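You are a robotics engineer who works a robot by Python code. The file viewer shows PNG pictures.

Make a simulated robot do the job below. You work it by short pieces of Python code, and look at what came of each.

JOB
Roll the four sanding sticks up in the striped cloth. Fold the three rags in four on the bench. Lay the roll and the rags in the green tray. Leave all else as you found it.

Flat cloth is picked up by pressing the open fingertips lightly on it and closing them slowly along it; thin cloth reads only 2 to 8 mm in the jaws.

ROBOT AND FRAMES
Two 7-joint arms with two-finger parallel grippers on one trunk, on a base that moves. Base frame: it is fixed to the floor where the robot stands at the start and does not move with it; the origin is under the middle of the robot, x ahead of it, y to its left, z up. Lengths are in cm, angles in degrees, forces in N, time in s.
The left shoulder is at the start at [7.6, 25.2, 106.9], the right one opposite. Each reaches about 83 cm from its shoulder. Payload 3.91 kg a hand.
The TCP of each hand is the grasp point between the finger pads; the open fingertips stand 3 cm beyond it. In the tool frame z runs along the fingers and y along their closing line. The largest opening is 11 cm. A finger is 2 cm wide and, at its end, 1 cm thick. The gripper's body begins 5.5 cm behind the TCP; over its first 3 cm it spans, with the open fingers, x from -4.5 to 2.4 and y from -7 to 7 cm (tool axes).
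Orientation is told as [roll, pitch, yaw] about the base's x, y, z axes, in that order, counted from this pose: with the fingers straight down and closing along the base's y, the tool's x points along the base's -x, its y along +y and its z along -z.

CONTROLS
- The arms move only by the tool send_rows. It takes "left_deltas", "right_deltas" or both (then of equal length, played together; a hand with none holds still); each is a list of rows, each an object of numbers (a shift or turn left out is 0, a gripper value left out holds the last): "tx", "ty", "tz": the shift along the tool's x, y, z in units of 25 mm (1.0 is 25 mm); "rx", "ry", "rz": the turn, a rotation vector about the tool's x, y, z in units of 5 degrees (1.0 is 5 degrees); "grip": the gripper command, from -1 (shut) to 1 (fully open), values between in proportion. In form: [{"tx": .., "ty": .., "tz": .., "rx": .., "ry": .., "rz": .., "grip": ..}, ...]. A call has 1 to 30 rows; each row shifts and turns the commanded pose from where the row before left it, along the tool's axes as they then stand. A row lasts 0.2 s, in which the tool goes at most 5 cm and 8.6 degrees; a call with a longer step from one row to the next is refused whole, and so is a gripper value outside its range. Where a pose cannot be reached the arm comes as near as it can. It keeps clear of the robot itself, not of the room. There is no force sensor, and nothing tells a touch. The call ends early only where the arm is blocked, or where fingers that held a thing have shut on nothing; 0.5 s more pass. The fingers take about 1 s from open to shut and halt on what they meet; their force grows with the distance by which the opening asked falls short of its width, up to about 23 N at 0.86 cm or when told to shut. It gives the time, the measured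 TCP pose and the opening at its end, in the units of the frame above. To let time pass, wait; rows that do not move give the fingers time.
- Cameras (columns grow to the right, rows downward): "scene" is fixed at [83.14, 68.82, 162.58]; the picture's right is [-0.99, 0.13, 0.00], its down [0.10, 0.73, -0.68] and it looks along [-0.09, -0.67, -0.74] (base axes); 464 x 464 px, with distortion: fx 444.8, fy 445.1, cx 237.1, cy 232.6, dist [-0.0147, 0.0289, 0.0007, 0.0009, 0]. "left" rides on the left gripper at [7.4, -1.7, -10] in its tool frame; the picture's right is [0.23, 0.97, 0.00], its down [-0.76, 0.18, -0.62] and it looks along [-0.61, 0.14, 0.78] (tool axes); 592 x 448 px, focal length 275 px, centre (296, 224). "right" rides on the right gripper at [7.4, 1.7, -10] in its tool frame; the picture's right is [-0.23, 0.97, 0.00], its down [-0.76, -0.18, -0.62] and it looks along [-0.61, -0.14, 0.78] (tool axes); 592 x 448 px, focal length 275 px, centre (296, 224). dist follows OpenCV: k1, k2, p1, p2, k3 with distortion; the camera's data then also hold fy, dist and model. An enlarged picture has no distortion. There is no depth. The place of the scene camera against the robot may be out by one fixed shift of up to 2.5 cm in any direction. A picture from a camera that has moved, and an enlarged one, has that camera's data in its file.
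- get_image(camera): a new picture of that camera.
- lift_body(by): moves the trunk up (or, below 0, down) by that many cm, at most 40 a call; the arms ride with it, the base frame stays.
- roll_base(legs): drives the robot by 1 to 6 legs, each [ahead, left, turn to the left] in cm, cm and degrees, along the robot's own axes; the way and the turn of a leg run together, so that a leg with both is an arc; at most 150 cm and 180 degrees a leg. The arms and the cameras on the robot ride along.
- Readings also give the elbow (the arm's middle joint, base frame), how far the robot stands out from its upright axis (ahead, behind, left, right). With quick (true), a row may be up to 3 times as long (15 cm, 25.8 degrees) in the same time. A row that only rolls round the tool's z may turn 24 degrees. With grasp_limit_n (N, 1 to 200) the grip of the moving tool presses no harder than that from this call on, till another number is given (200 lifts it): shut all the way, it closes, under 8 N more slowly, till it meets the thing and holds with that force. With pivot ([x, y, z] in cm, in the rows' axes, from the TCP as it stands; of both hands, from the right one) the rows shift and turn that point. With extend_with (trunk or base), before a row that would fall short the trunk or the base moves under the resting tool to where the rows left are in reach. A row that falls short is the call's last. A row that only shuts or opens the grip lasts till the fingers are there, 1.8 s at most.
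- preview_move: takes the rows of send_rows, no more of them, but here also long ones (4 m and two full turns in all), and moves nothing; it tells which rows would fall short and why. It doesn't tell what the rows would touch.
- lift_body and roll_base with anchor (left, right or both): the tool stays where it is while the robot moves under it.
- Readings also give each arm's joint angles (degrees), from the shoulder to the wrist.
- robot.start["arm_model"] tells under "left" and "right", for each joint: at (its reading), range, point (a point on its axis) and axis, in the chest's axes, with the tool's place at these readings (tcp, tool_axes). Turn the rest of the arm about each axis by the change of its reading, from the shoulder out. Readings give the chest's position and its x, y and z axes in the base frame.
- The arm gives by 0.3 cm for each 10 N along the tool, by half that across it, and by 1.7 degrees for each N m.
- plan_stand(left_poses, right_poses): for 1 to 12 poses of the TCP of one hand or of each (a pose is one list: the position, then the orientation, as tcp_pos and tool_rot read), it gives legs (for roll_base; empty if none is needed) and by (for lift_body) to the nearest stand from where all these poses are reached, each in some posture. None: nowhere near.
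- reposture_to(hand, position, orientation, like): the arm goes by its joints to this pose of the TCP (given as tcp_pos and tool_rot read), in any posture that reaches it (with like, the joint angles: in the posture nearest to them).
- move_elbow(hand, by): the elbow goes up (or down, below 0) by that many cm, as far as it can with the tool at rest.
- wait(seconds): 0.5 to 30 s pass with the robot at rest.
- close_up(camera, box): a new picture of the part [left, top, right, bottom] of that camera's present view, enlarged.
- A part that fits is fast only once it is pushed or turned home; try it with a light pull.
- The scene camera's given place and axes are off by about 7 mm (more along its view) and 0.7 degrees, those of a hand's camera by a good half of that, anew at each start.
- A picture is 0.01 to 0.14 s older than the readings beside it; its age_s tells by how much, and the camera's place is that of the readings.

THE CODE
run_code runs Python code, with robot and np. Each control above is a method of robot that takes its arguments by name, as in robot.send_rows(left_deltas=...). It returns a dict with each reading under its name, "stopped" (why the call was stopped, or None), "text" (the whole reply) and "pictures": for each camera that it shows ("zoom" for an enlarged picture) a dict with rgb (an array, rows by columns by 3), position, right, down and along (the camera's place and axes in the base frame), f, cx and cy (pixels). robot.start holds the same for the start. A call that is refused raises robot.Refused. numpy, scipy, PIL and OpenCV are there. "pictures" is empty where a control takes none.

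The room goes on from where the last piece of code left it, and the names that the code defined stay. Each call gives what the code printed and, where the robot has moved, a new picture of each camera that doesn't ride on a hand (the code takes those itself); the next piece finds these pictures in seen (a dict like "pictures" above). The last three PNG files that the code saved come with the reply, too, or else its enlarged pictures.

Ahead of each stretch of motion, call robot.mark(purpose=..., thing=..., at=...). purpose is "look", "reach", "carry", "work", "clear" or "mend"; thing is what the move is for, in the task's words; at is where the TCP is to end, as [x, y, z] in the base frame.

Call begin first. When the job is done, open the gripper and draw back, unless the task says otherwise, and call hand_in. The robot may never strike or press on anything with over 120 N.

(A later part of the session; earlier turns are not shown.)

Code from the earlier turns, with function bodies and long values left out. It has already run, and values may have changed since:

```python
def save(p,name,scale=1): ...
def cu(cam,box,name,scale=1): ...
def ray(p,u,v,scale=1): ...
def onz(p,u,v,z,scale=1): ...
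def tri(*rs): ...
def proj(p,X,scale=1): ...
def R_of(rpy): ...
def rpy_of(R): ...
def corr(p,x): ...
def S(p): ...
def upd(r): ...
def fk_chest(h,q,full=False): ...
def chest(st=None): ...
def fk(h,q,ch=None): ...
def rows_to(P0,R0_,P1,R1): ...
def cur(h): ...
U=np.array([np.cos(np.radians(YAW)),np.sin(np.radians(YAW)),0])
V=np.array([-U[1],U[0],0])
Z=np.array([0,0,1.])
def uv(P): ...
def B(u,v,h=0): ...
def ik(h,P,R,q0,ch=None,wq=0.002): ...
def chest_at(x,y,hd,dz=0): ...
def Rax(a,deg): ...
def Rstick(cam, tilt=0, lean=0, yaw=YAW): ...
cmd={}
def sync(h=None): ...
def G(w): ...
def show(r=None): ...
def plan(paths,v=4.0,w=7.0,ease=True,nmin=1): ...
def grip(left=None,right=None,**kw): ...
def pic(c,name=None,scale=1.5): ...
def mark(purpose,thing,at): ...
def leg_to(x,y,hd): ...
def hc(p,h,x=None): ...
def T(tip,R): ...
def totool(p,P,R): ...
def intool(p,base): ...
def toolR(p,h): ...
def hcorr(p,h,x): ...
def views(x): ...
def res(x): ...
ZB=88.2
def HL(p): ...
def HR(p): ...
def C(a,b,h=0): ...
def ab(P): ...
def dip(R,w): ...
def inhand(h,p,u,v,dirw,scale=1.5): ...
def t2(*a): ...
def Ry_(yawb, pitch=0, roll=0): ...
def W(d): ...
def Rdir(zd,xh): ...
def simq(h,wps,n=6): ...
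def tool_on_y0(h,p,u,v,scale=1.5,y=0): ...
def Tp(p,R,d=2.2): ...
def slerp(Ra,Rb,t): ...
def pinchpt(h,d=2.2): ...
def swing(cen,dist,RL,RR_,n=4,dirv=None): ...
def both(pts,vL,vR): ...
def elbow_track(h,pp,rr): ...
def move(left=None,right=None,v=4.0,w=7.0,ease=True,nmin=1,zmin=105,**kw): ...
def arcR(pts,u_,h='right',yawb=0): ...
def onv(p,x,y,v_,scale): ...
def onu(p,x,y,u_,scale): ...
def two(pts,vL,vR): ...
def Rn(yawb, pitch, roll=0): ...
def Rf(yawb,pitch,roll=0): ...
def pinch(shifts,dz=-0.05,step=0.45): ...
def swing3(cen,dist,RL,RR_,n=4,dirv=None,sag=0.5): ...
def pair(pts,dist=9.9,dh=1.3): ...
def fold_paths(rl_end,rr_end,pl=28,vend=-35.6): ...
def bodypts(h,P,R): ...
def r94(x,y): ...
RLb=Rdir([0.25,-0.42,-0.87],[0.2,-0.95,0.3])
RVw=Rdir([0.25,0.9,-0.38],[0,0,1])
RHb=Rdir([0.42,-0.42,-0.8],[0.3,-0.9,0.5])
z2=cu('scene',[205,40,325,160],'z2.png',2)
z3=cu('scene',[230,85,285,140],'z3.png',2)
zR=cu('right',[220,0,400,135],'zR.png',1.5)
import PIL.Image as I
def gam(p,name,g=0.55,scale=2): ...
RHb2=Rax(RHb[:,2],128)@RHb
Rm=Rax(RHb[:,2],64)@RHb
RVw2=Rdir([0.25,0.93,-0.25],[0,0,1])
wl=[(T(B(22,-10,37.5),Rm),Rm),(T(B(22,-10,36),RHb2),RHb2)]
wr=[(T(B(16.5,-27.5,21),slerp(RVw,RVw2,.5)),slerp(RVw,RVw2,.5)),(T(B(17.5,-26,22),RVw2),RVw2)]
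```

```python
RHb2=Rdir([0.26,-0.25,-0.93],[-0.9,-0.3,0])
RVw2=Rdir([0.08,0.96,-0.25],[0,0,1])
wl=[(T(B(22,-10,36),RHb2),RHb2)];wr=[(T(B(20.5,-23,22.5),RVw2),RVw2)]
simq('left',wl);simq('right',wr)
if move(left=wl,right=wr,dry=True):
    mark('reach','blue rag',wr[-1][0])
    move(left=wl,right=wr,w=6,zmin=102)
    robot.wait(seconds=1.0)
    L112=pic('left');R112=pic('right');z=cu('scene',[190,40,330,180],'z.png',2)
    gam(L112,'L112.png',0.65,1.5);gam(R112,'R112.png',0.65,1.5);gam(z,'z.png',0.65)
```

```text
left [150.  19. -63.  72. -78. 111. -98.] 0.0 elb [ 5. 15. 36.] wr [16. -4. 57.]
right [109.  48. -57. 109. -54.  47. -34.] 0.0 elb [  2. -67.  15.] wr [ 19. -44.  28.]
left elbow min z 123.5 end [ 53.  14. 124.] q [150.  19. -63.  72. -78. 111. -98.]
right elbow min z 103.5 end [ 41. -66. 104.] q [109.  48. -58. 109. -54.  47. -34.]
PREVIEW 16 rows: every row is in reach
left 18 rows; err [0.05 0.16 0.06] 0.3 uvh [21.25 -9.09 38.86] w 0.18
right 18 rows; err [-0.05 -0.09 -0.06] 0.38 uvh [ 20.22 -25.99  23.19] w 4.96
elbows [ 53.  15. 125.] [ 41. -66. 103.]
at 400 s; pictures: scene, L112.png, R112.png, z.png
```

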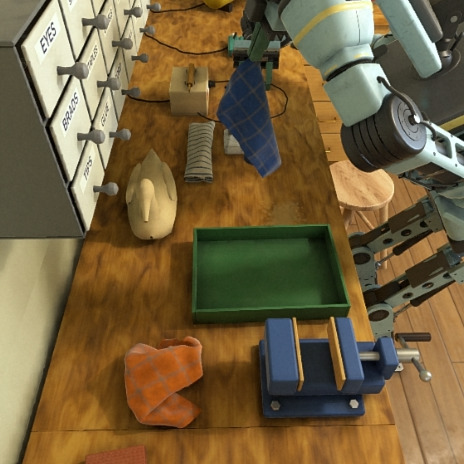

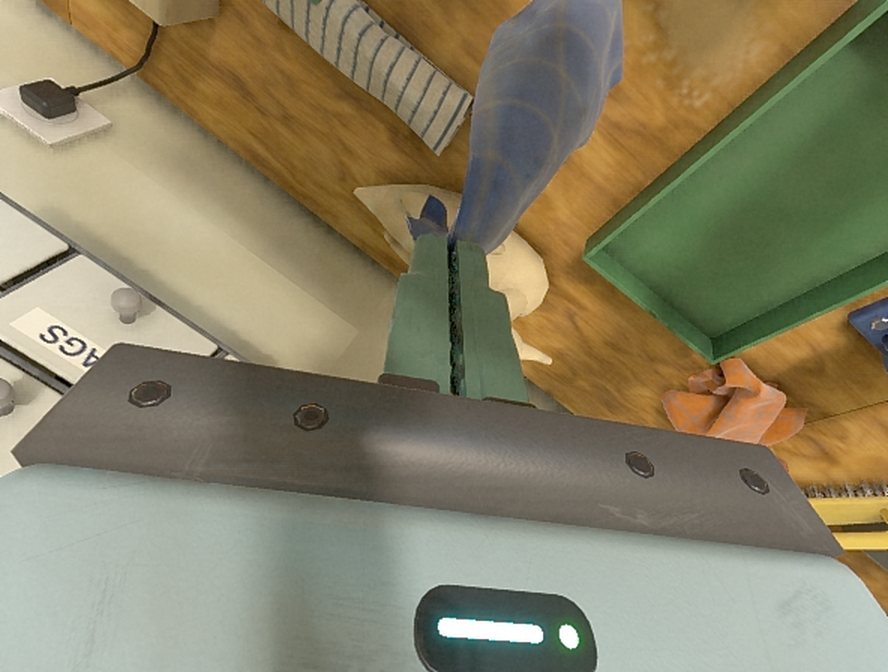

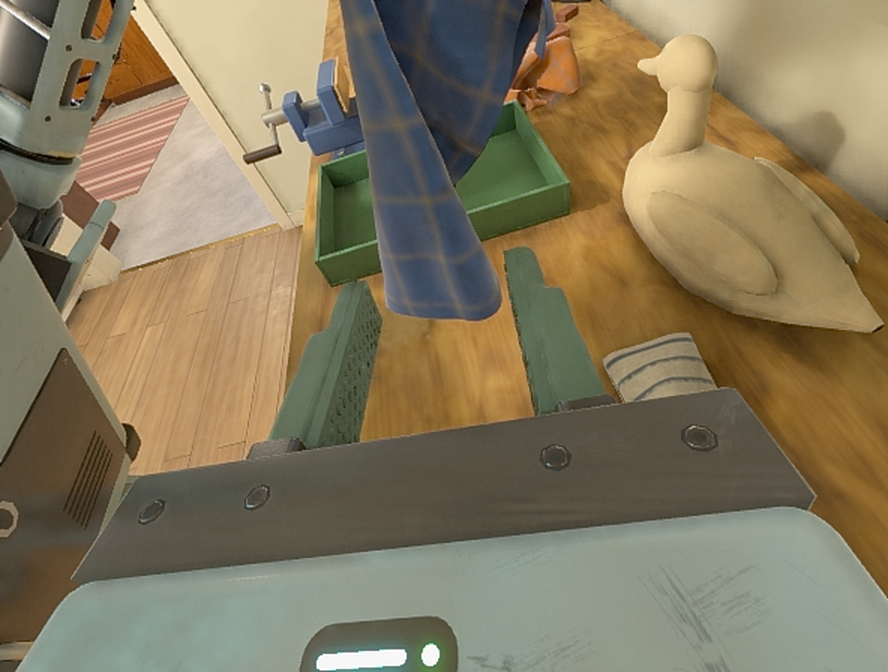

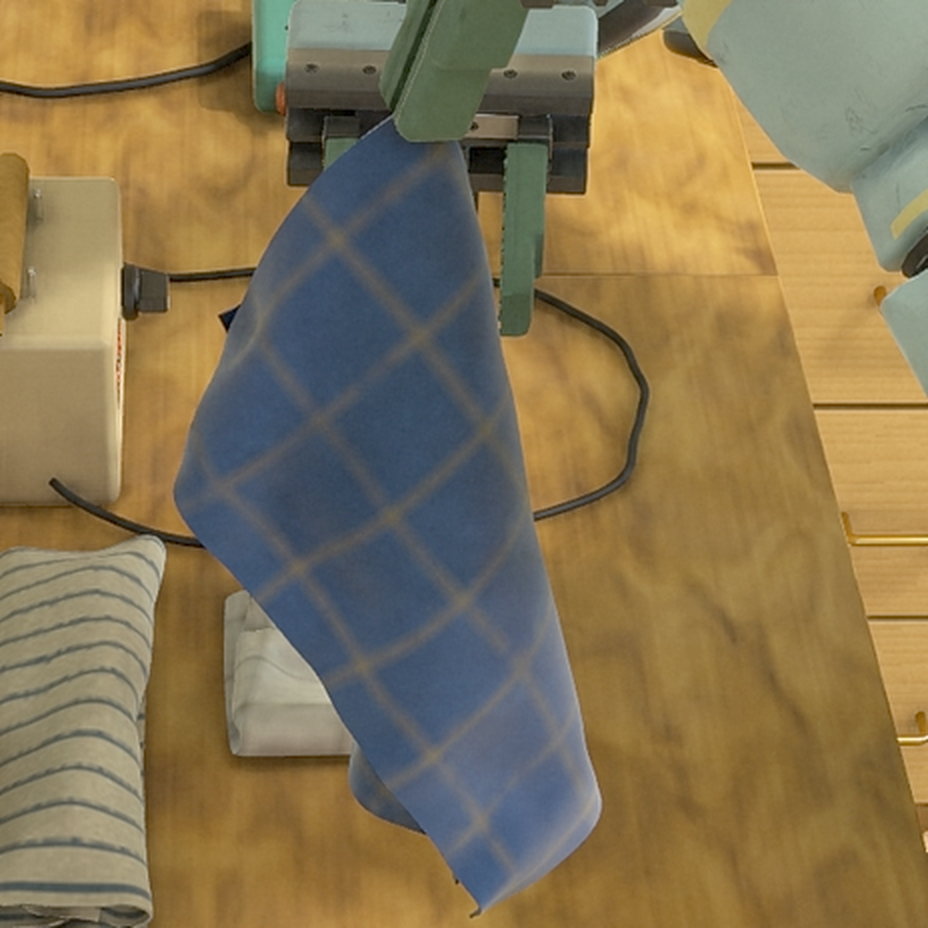

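```python
zL=cu('left',[250,110,330,170],'zL.png',1.5);gam(zL,'zL.png',0.55,1.5)
zR=cu('right',[290,0,400,82],'zR.png',1.5);gam(zR,'zR.png',0.55,1.5)
z3=cu('scene',[205,70,260,125],'z3.png',2);gam(z3,'z3.png',0.55)
```

```text
at 403 s; pictures: zL.png, zR.png, z3.png
```

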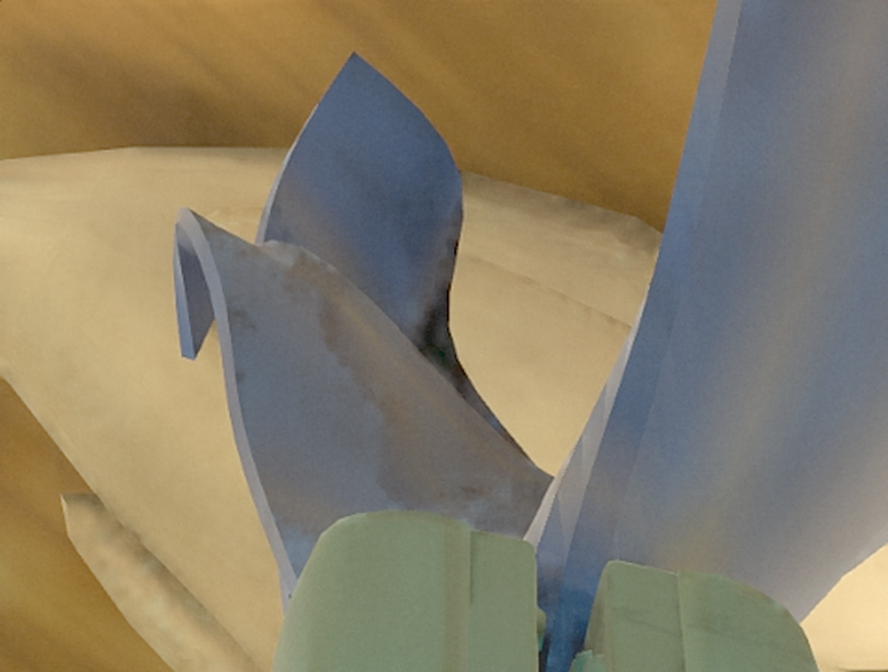

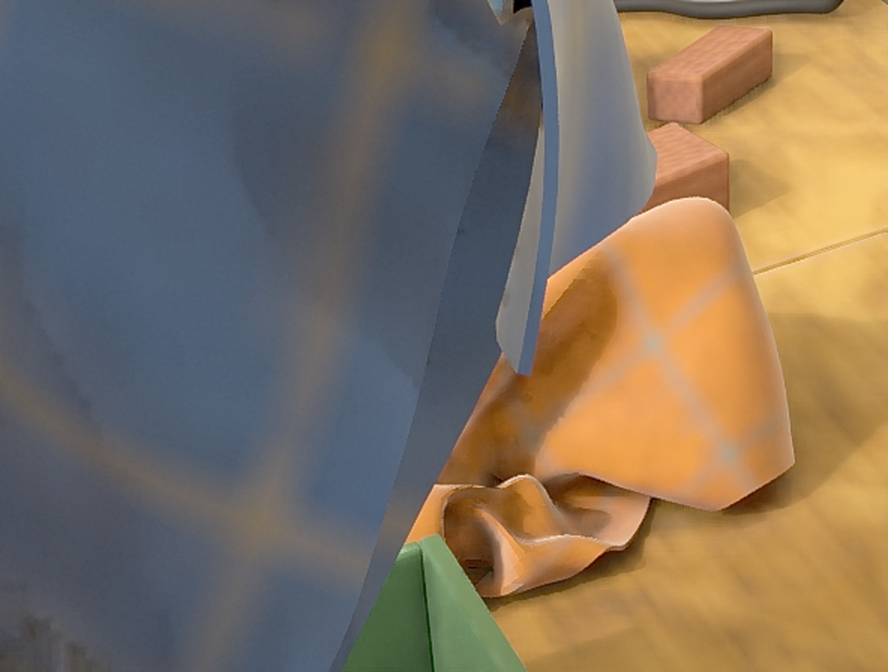

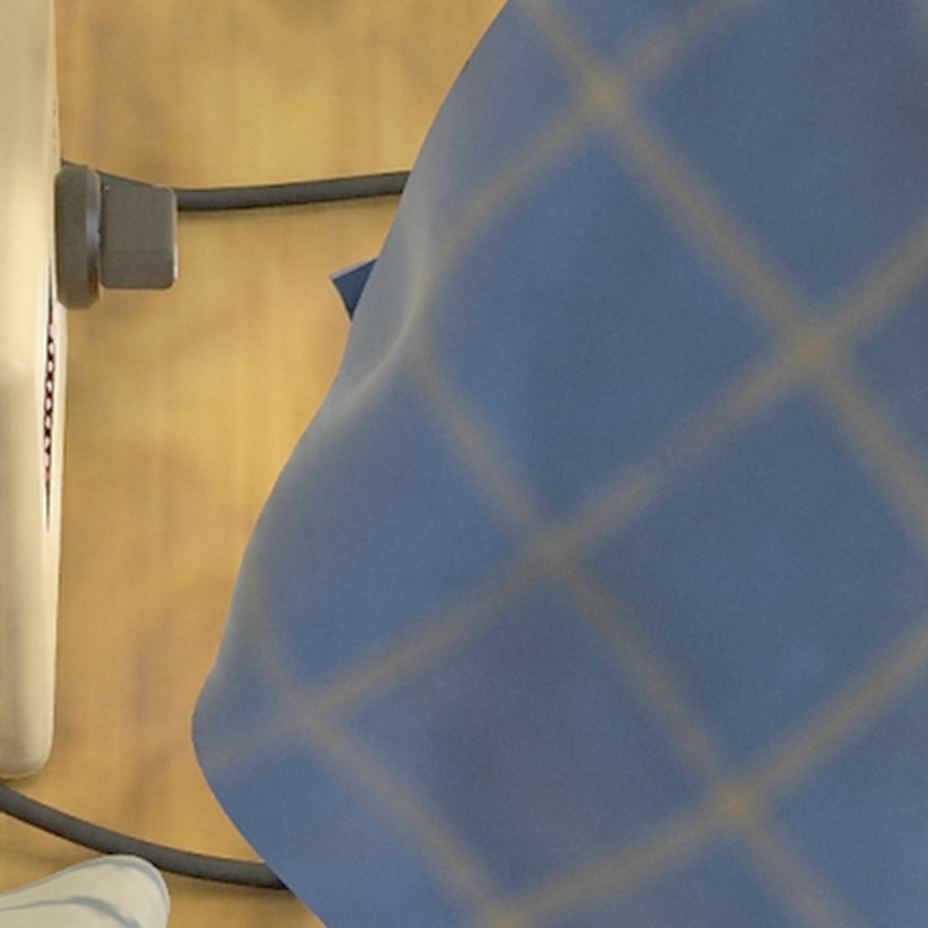

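```python
print('K1',t2(ray(HR(zR),525,375,1.5),ray(HL(zL),353,52,1.5)))
print('K1b',t2(ray(HR(zR),497,335,1.5),ray(HL(zL),458,175,1.5)))
print('K2',t2(ray(S(z3),331,277,2),ray(HL(zL),190,357,1.5)))
print('flute',t2(ray(HR(zR),657,165,1.5),ray(S(z3),192,725,2)))
def depthscan(pa,xa,ya,sa,pb,sb,hs):
    for h in hs:
        X=onz(pa,xa,ya,ZB+h,sa);print('  ',uv(X).round(1),proj(pb,X,sb).round())
print('edge up');depthscan(HR(zR),548,100,1.5,HL(zL),1.5,(22,23,24,25,26))
print('edge top');depthscan(HR(zR),538,0,1.5,HL(zL),1.5,(24,25,26,27))
print('neighbour');depthscan(HR(zR),440,290,1.5,HL(zL),1.5,(18,20,22,24))
print(uv(pinchpt('right',3)))
```

```text
K1 (array([ 26.68, -13.69,  24.78]), [0.03, 0.03])
K1b (array([ 26.86, -12.44,  24.7 ]), [0.08, 0.08])
K2 (array([ 27.56, -13.09,  28.1 ]), [0.01, 0.01])
flute (array([29.26, -9.13, 24.36]), [0.07, 0.07])
edge up
   [30.6  0.4 22. ] [1352. 1130.]
   [29.8 -2.6 23. ] [1162.  968.]
   [29.1 -5.6 24. ] [950. 786.]
   [28.3 -8.7 25. ] [711. 582.]
   [ 27.5 -11.7  26. ] [439. 349.]
edge top
   [29.8 -2.6 24. ] [1144. 1023.]
   [28.9 -6.  25. ] [902. 813.]
   [28.1 -9.3 26. ] [628. 574.]
   [ 27.2 -12.7  27. ] [311. 299.]
neighbour
   [30.2  6.2 18. ] [1808. 1204.]
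   [29.1  1.  20. ] [1523.  976.]
   [28.  -4.2 22. ] [1180.  703.]
   [26.9 -9.5 24. ] [761. 367.]
[ 20.5 -23.   22.5]
at 403 s; pictures: none, as the robot has not moved
```

```python
def vscan(pa,xa,ya,sa,pb,sb,vs):
    for v_ in vs:
        X=B(*onv(pa,xa,ya,v_,sa));print('  ',uv(X).round(1),proj(pb,X,sb).round())
for px in [(525,25),(497,105),(462,220),(430,350)]:
    print(px);vscan(HR(zR),*px,1.5,HL(zL),1.5,(-14,-13,-12,-11,-10))
```

```text
(525, 25)
   [ 26.8 -14.   27.3] [185. 162.]
   [ 27. -13.  27.] [291. 253.]
   [ 27.3 -12.   26.7] [392. 340.]
   [ 27.5 -11.   26.4] [489. 424.]
   [ 27.8 -10.   26.1] [582. 504.]
(497, 105)
   [ 26.5 -14.   26.8] [223. 116.]
   [ 26.8 -13.   26.5] [329. 205.]
   [ 27.  -12.   26.2] [431. 291.]
   [ 27.2 -11.   25.9] [528. 373.]
   [ 27.5 -10.   25.5] [621. 452.]
(462, 220)
   [ 26.2 -14.   26.2] [277.  51.]
   [ 26.4 -13.   25.8] [384. 138.]
   [ 26.7 -12.   25.4] [486. 221.]
   [ 26.9 -11.   25.1] [584. 300.]
   [ 27.1 -10.   24.7] [677. 377.]
(430, 350)
   [ 25.9 -14.   25.3] [340. -22.]
   [ 26.1 -13.   24.9] [447.  62.]
   [ 26.3 -12.   24.5] [549. 143.]
   [ 26.5 -11.   24.1] [646. 219.]
   [ 26.7 -10.   23.7] [739. 292.]
at 403 s; pictures: none, as the robot has not moved
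```

```python
RRg=Rdir([0.25,0.96,-0.16],[0,0,1]);zg=RRg[:,2]
tipr=B(27.25,-11.45,25.15)
wr=[(T(tipr-6*zg,RRg),RRg,3.2),(T(tipr,RRg),RRg,3.0)]
if move(right=wr,v=1.8,dry=True):
    mark('reach','blue rag',wr[-1][0])
    move(right=wr,v=1.8,zmin=100)
    zR=cu('right',[200,80,400,230],'zR.png',1.5);gam(zR,'zR.png',0.6,1.5)
    zL=cu('left',[230,90,350,180],'zL.png',1.5);gam(zL,'zL.png',0.6,1.5)
```

```text
right elbow min z 104.1 end [ 48. -58. 106.] q [118.  30. -69.  97. -74.  30. -16.]
PREVIEW 10 rows: every row is in reach
right 10 rows; err [-0.12  0.07 -0.09] 0.52 uvh [ 26.37 -14.26  25.54] w 3.15
elbows [ 53.  15. 125.] [ 48. -58. 107.]
at 406 s; pictures: scene, zR.png, zL.png
```

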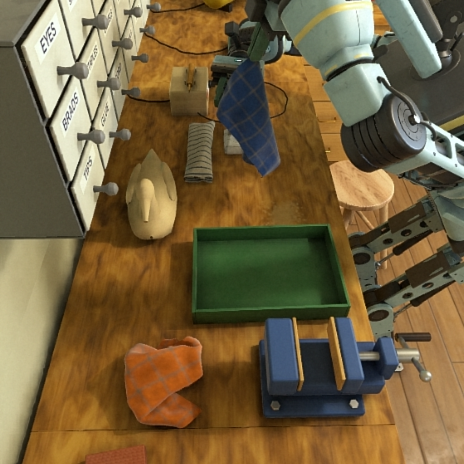

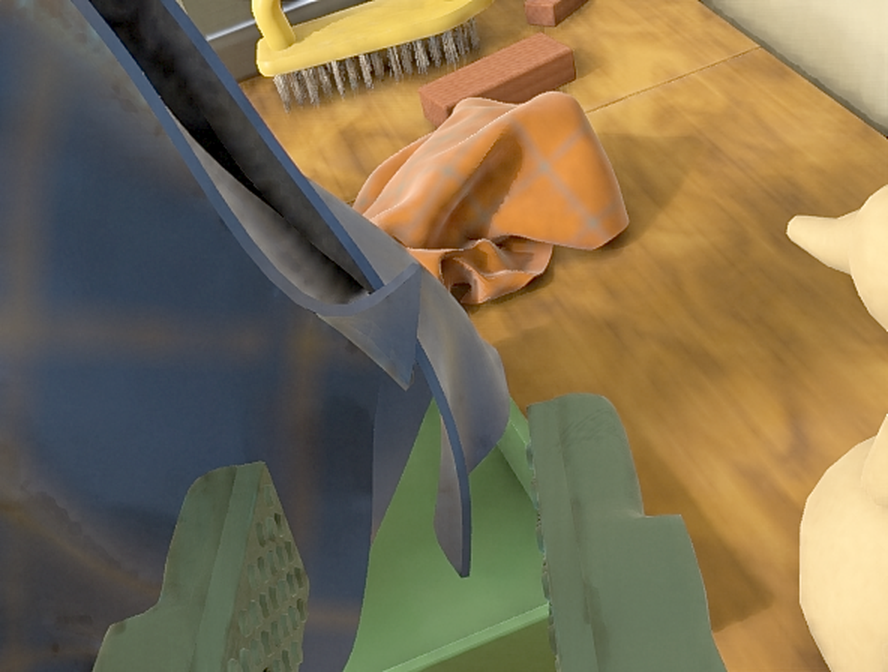

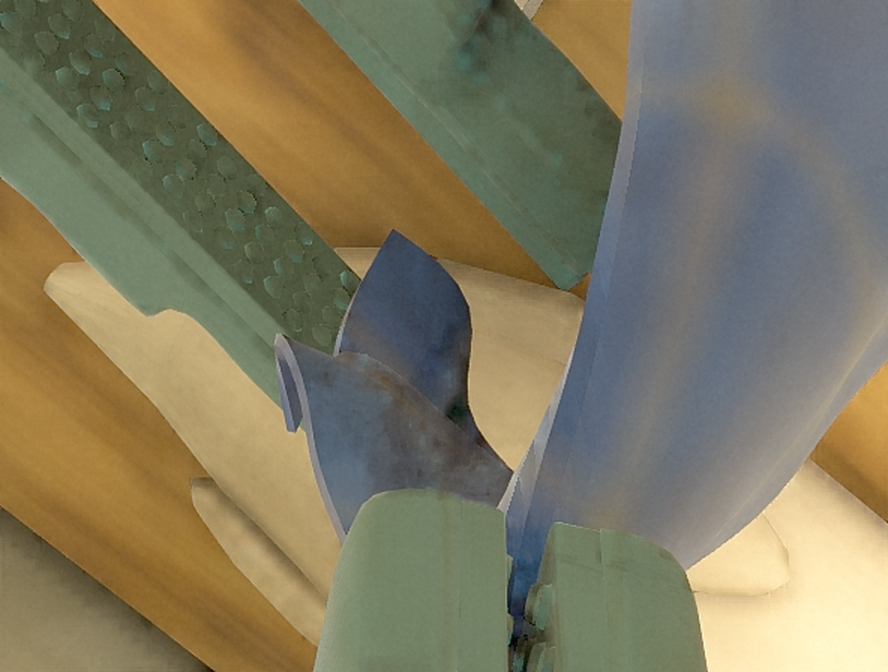

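```python
grip(right=0)
zR=cu('right',[200,80,400,230],'zR.png',1.5);gam(zR,'zR.png',0.6,1.5)
RRh=Rdir([0.2,0.62,-0.76],[-0.2,1,0])
RLg=Rdir([0.3,-0.85,-0.55],[0,0,1])
cl=cmd['left'][1];cr=cmd['right'][1]
wl=[(T(B(22,-10,36),cl),cl,2.5),(T(B(20,-5,37),slerp(cl,RLg,.15)),slerp(cl,RLg,.15),3.5),(T(B(18,-3,31),slerp(cl,RLg,.6)),slerp(cl,RLg,.6),4.5),(T(B(19,-10,23),RLg),RLg,5)]
wr=[(T(tipr,cr),cr),(T(B(27,-15,27),slerp(cr,RRh,.15)),slerp(cr,RRh,.15)),(T(B(25,-22,36),slerp(cr,RRh,.6)),slerp(cr,RRh,.6)),(T(B(23,-25,41),RRh),RRh)]
simq('left',wl);simq('right',wr);move(left=wl,right=wr,v=3,dry=True)
```

```text
grip 0.18 0.18 None
left [153.  20. -67.  71. -76. 109. -98.] 0.0 elb [ 4. 16. 36.] wr [16. -4. 57.]
left [151.  28. -64.  75. -69. 110. -87.] 0.0 elb [ 3. 20. 35.] wr [16.  3. 57.]
left [139.  47. -61.  95. -58.  89. -47.] 0.0 elb [-0. 29. 27.] wr [15. 11. 47.]
left [127.  54. -68. 116. -69.  54.  -6.] 0.0 elb [-2. 32. 22.] wr [13.  8. 34.]
right [119.  31. -70.  97. -73.  30. -16.] 0.0 elb [  8. -58.  19.] wr [ 22. -32.  29.]
right [122.  33. -66.  96. -68.  41. -23.] 0.0 elb [  7. -59.  20.] wr [ 22. -36.  33.]
right [140.  32. -64.  81. -61.  73. -36.] 0.0 elb [  5. -59.  29.] wr [ 21. -40.  48.]
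right [153.  25. -66.  67. -62.  94. -49.] 0.0 elb [  4. -55.  36.] wr [ 19. -39.  58.]
left elbow min z 110.5 end [ 49.  32. 111.] q [128.  54. -69. 116. -69.  53.  -6.]
right elbow min z 106.9 end [ 44. -55. 124.] q [153.  25. -66.  67. -62.  94. -49.]
PREVIEW 18 rows: every row is in reach
at 406 s; pictures: scene, zR.png
```

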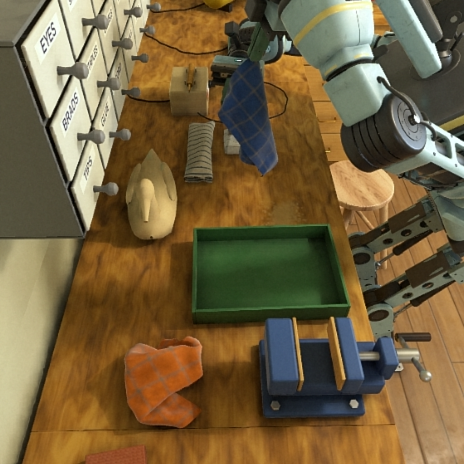

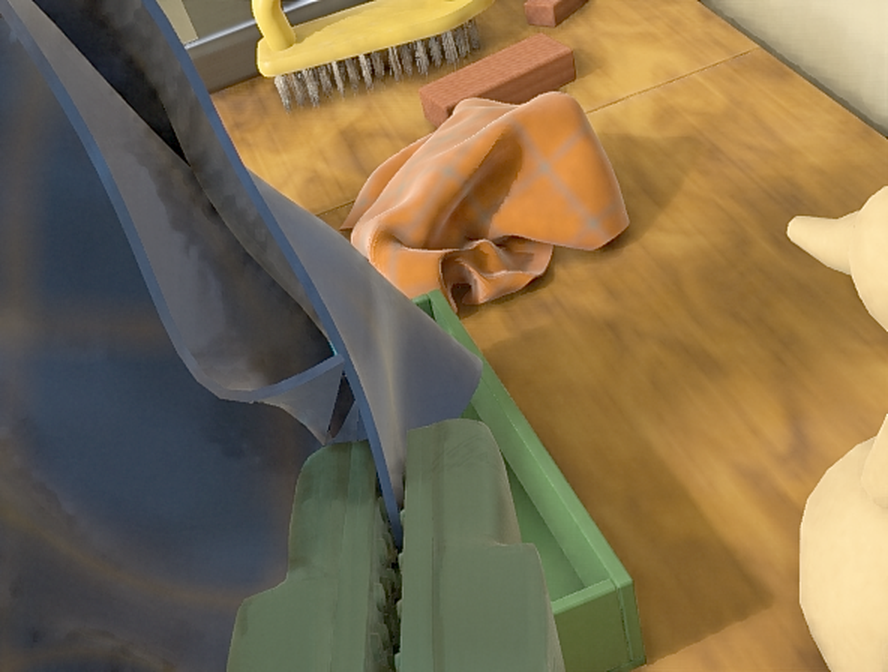

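```python
wl[0]=(wl[0][0],wl[0][1],2.5)
mark('work','blue rag',wr[-1][0])
move(left=wl,right=wr,v=3,zmin=104)
robot.wait(seconds=1.0)
L113=pic('left');R113=pic('right');z=cu('scene',[170,10,340,180],'z.png',2)
gam(L113,'L113.png',0.65,1.5);gam(R113,'R113.png',0.65,1.5);gam(z,'z.png',0.65)
```

```text
left 18 rows; err [-0.1   0.1   0.13] 0.49 uvh [18.04 -7.5  24.69] w 4.92
right 18 rows; err [-0.11 -0.04 -0.09] 0.25 uvh [ 22.3  -26.91  43.19] w 0.18
elbows [ 49.  32. 110.] [ 45. -55. 124.]
at 412 s; pictures: scene, L113.png, R113.png, z.png
```

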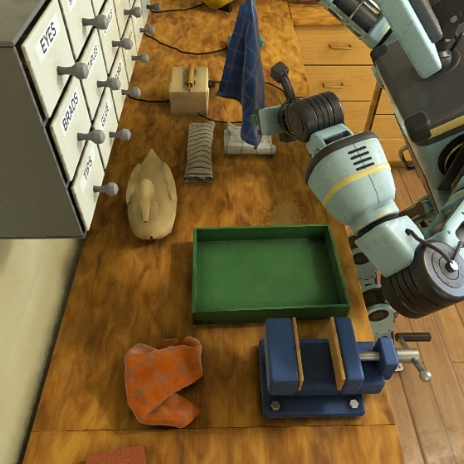

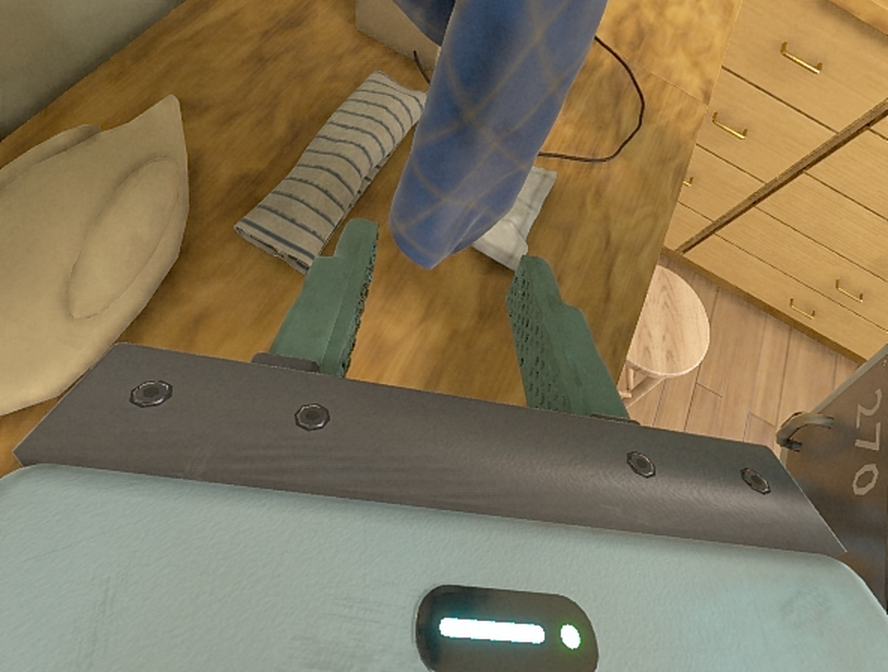

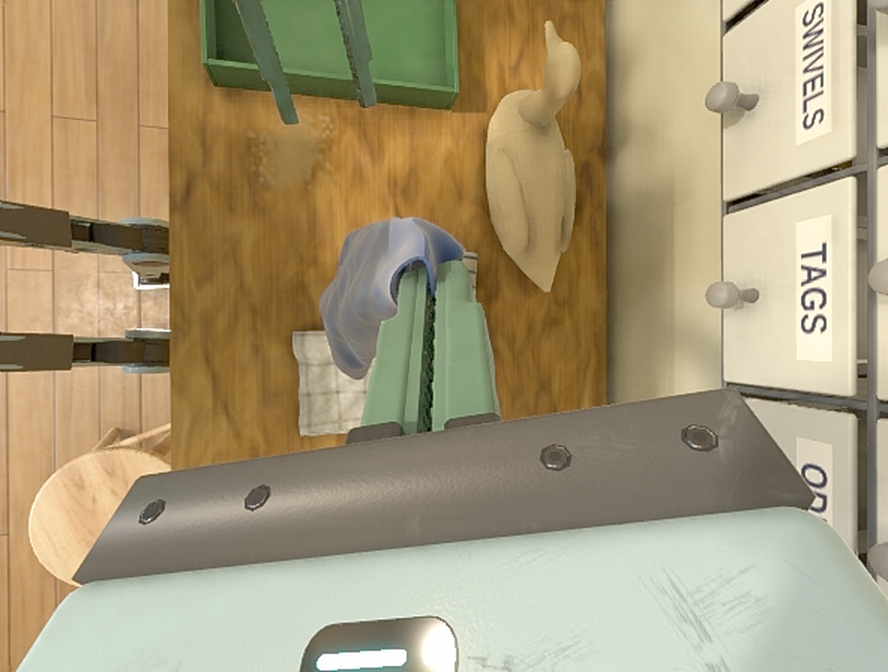

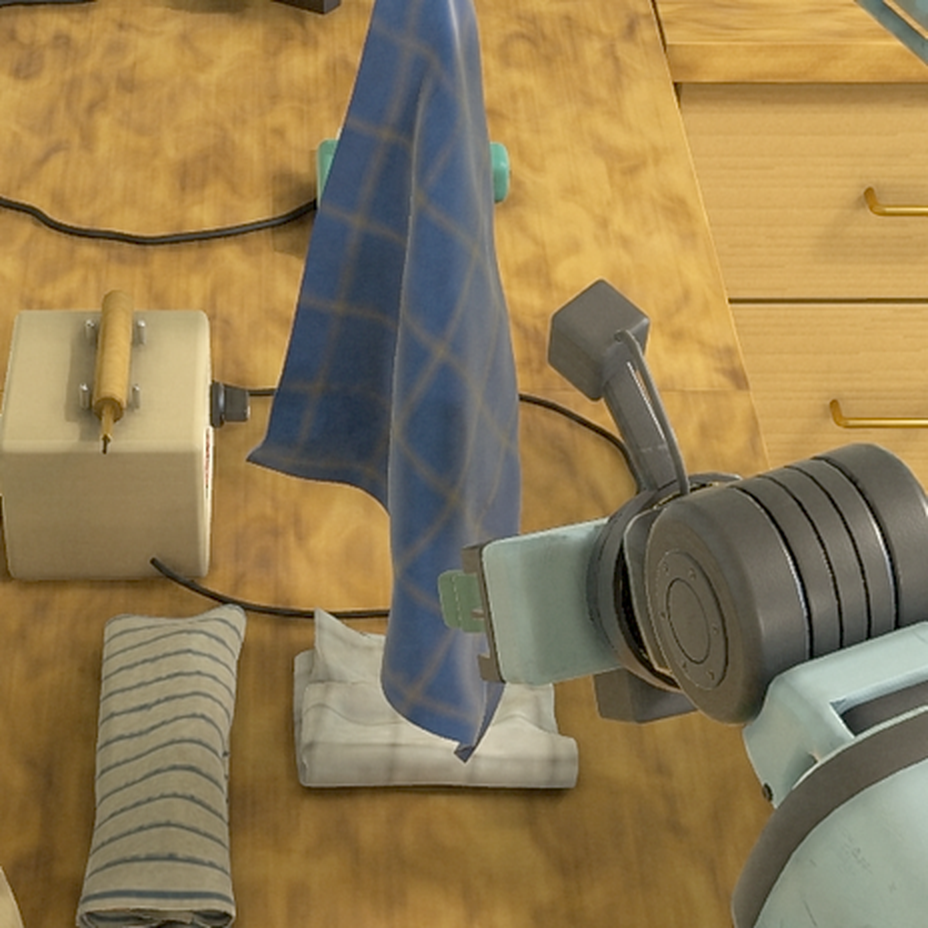

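```python
RRh2=Rax(Z,-25)@Ry_(0,42,0)
RLg=Rdir([0.78,-0.45,-0.45],[0,0,1])
wr=[(T(B(29,-22,41),RRh2),RRh2)];wl=[(T(B(16,-13,22.5),RLg),RLg,5)]
simq('left',wl);simq('right',wr);move(left=wl,right=wr,v=3,dry=True)
wl=[(T(B(18,-14,22.5),RLg),RLg,5)];move(left=wl,right=wr,v=3,dry=True)
```

```text
left [ 137.   42.  -73.  140. -122.   77.   74.] 0.0 elb [ 2. 27. 27.] wr [-1. -3. 32.]
right [ 167.   -4.  -91.   48.  -95.  106. -111.] 0.0 elb [  1. -38.  42.] wr [ 16. -16.  57.]
left elbow min z 110.8 end [ 52.  27. 115.] q [ 138.   42.  -74.  140. -122.   77.   75.]
right elbow min z 125.3 end [ 43. -38. 131.] q [ 167.   -4.  -91.   48.  -95.  106. -111.]
PREVIEW 15 rows: every row is in reach
left elbow min z 110.8 end [ 53.  26. 115.] q [ 136.   40.  -75.  136. -124.   76.   73.]
right elbow min z 125.3 end [ 43. -38. 131.] q [ 167.   -4.  -91.   48.  -95.  106. -111.]
PREVIEW 15 rows: every row is in reach
at 413 s; pictures: scene
```

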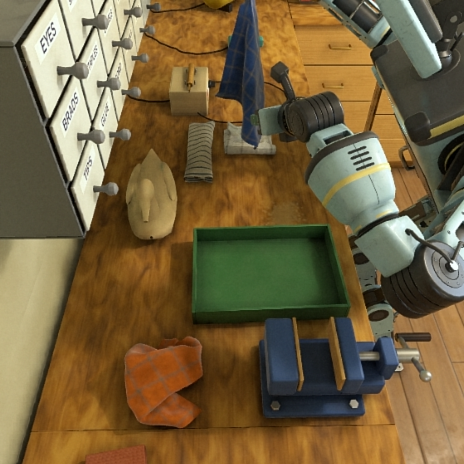

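```python
wl=[(T(B(17,-13.5,22.5),RLg),RLg,5)]
mark('reach','blue rag',wl[-1][0])
move(left=wl,right=wr,v=3,w=6,zmin=106)
robot.wait(seconds=1.0)
L114=pic('left');R114=pic('right');z=cu('scene',[150,10,320,180],'z.png',2)
gam(L114,'L114.png',0.65,1.5);gam(R114,'R114.png',0.65,1.5);gam(z,'z.png',0.65)
```

```text
left 17 rows; err [-0.03  0.08  0.13] 0.41 uvh [ 14.64 -12.09  23.97] w 4.92
right 17 rows; err [-0.08  0.07 -0.1 ] 0.46 uvh [ 27.09 -21.1   43.13] w 0.18
elbows [ 52.  26. 116.] [ 43. -38. 130.]
at 418 s; pictures: scene, L114.png, R114.png, z.png
```

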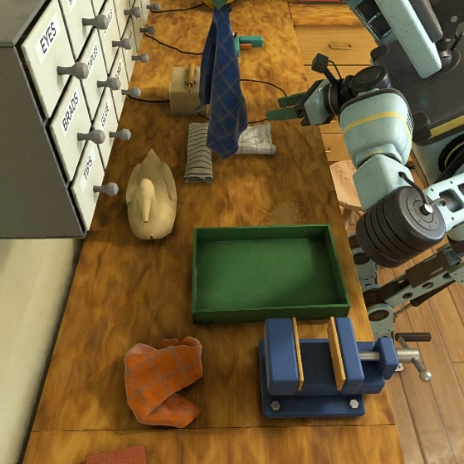

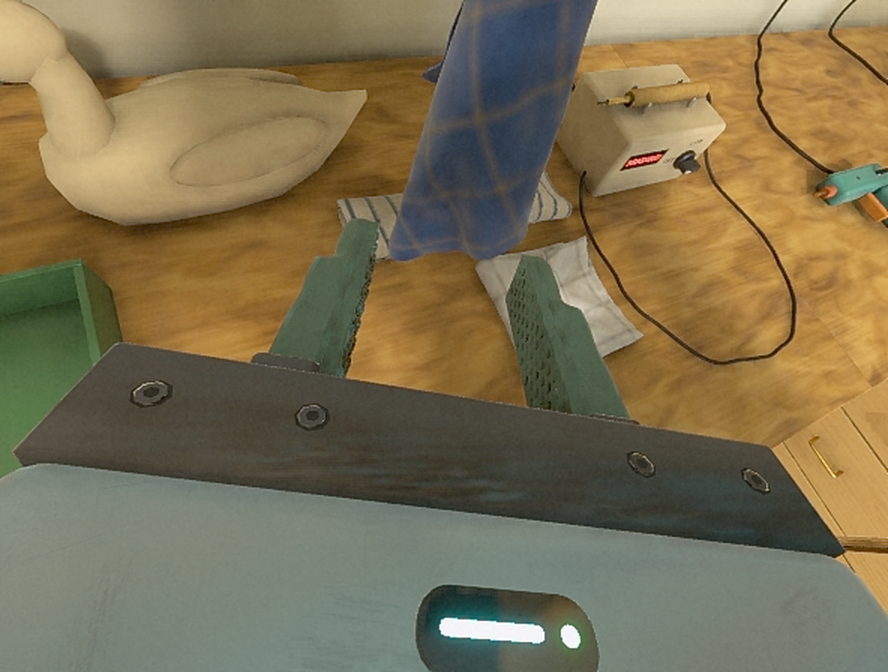

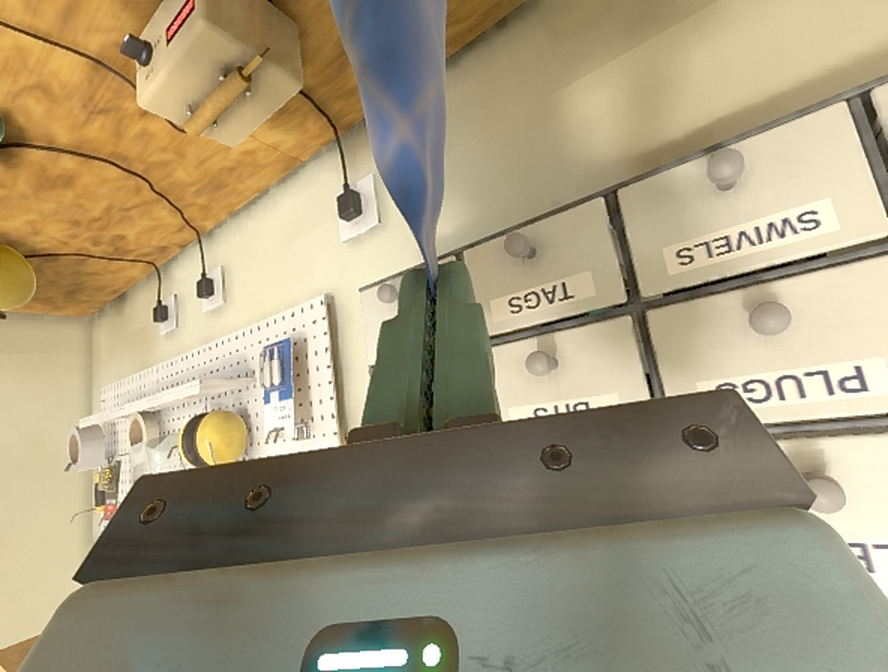

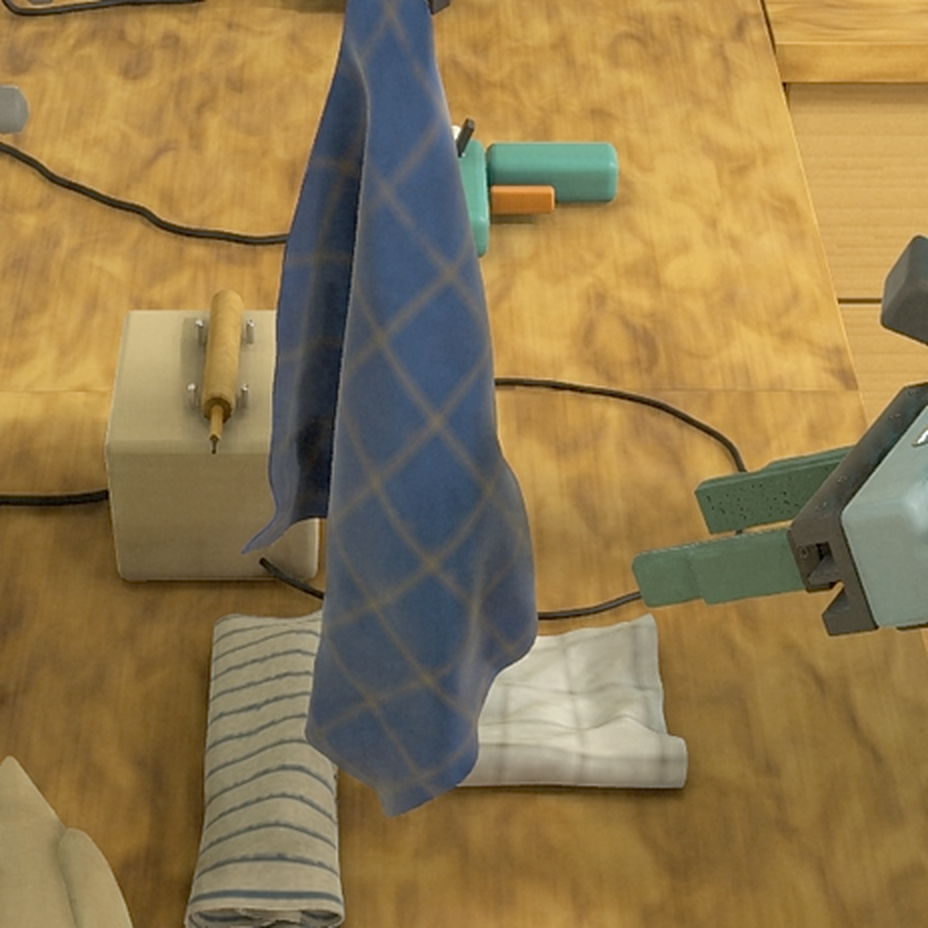

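```python
print('K3',t2(ray(S(z),242,552,2),ray(HL(L114),423,76,1.5)))
RRh3=Rdir([0.3,0.36,-0.88],[0.9,0.42,0])
Rm=Rdir([0.42,0.15,-0.9],[0,1,0])
RLg=Rdir([0.62,-0.65,-0.45],[0,0,1])
wr=[(T(B(26.5,-23,40),Rm),Rm),(T(B(24,-24,39.5),RRh3),RRh3)];wl=[(T(B(16,-12,22),slerp(cmd['left'][1],RLg,.5)),slerp(cmd['left'][1],RLg,.5)),(T(B(15.5,-12,21.5),RLg),RLg,5)]
simq('left',wl);simq('right',wr)
if move(left=wl,right=wr,v=3,dry=True):
    mark('work','blue rag',wr[-1][0])
    move(left=wl,right=wr,v=3,w=6.5,zmin=106)
    robot.wait(seconds=1.0)
    L115=pic('left');R115=pic('right');z=cu('scene',[160,10,330,180],'z.png',2)
    gam(L115,'L115.png',0.65,1.5);gam(R115,'R115.png',0.65,1.5);gam(z,'z.png',0.65)
```

```text
K3 (array([ 34.62, -21.09,  16.82]), [0.44, 0.44])
left [ 137.   50.  -75.  140. -118.   64.   64.] 0.0 elb [-1. 30. 26.] wr [ 1.  0. 32.]
left [ 135.   54.  -75.  139. -112.   55.   53.] 0.0 elb [-2. 32. 25.] wr [ 2.  2. 31.]
right [161.   9. -77.  55. -81. 104. -40.] 0.0 elb [  3. -46.  41.] wr [ 17. -26.  60.]
right [159.  18. -75.  63. -69.  99.  35.] 0.0 elb [  3. -51.  39.] wr [ 17. -32.  59.]
left elbow min z 112.8 end [ 49.  32. 113.] q [ 135.   54.  -75.  139. -112.   55.   53.]
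right elbow min z 127.5 end [ 44. -51. 128.] q [159.  18. -75.  63. -69.  99.  35.]
PREVIEW 24 rows: every row is in reach
left 25 rows; err [-0.02  0.06  0.13] 0.42 uvh [ 13.62 -10.    22.97] w 4.92
right 25 rows; err [-0.05 -0.01 -0.19] 0.22 uvh [ 23.05 -25.1   41.96] w 0.18
elbows [ 49.  32. 113.] [ 44. -51. 128.]
at 428 s; pictures: scene, L115.png, R115.png, z.png
```

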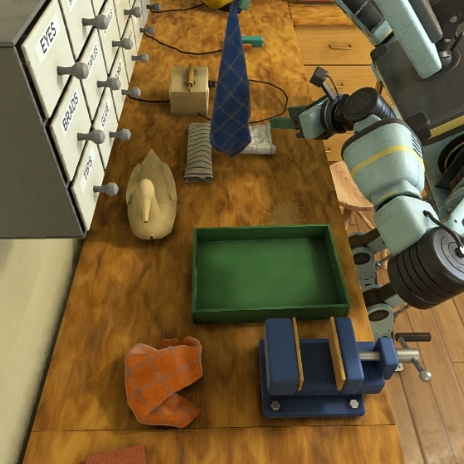

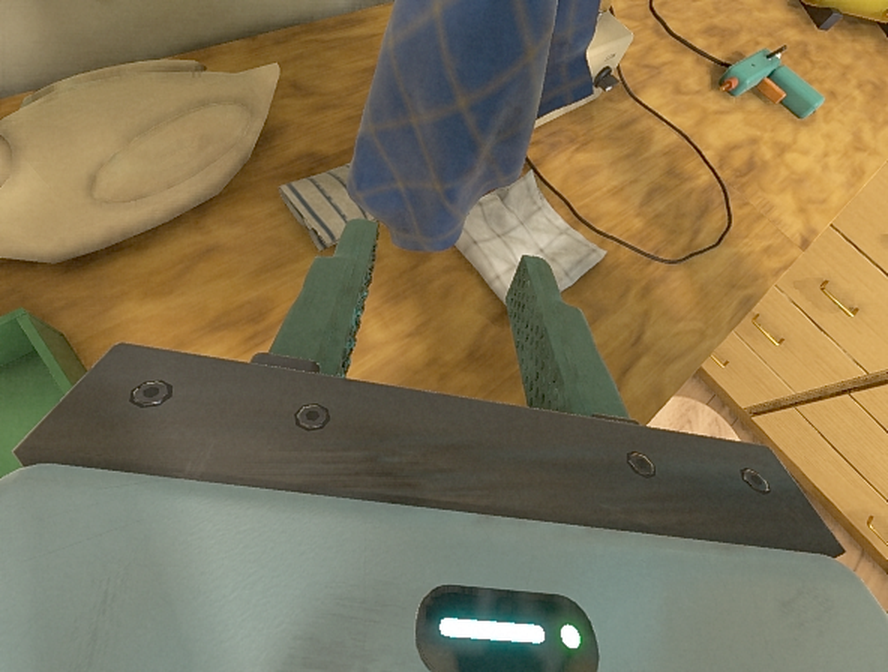

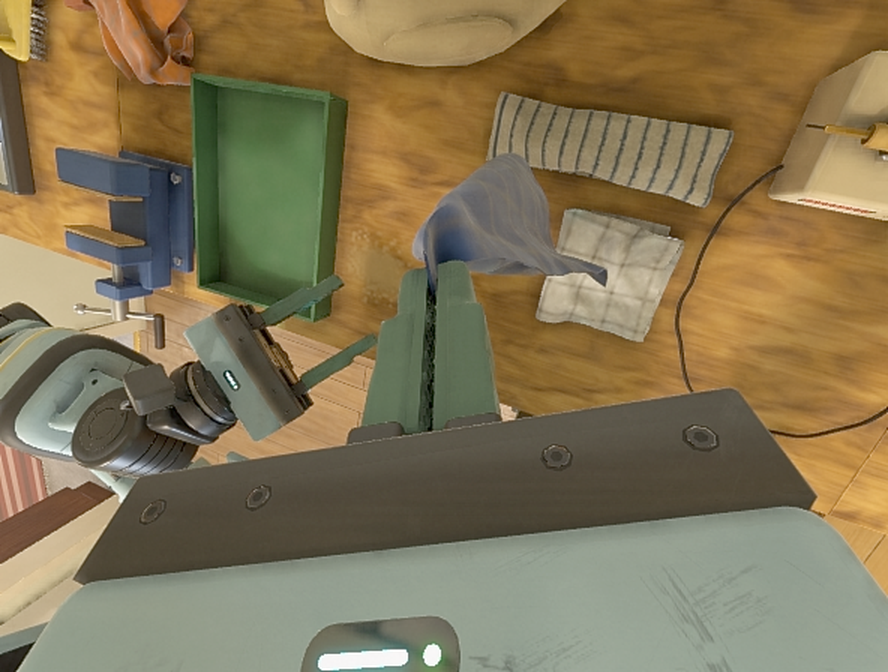

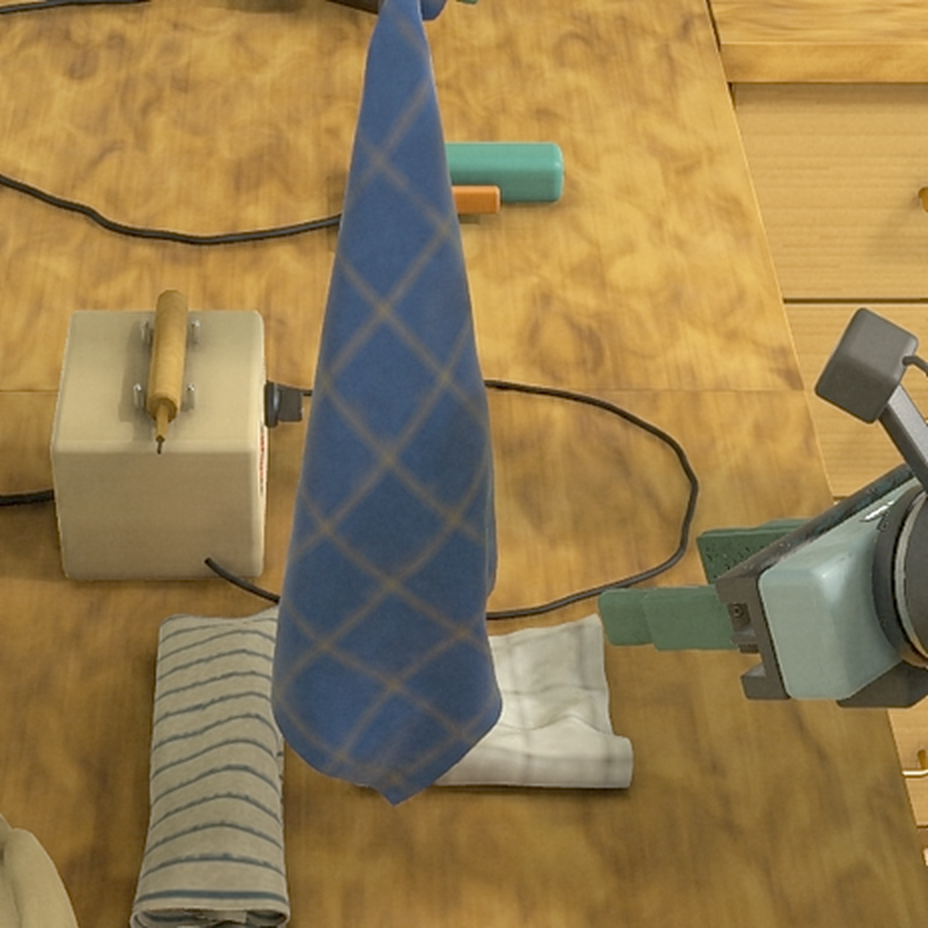

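```python
zR=cu('right',[260,90,420,210],'zR.png',1.5);gam(zR,'zR.png',0.55,1.5)
zR2=cu('right',[265,140,325,200],'zR2.png',1.5);gam(zR2,'zR2.png',0.5,1.5)
z3=cu('scene',[205,0,265,50],'z3.png',2);gam(z3,'z3.png',0.55)
print('K',t2(ray(HR(R115),605,283,1.5),ray(HL(L115),594,92,1.5)))
```

```text
K (array([ 22.37, -31.64,  17.41]), [0.38, 0.38])
at 429 s; pictures: zR.png, zR2.png, z3.png
```

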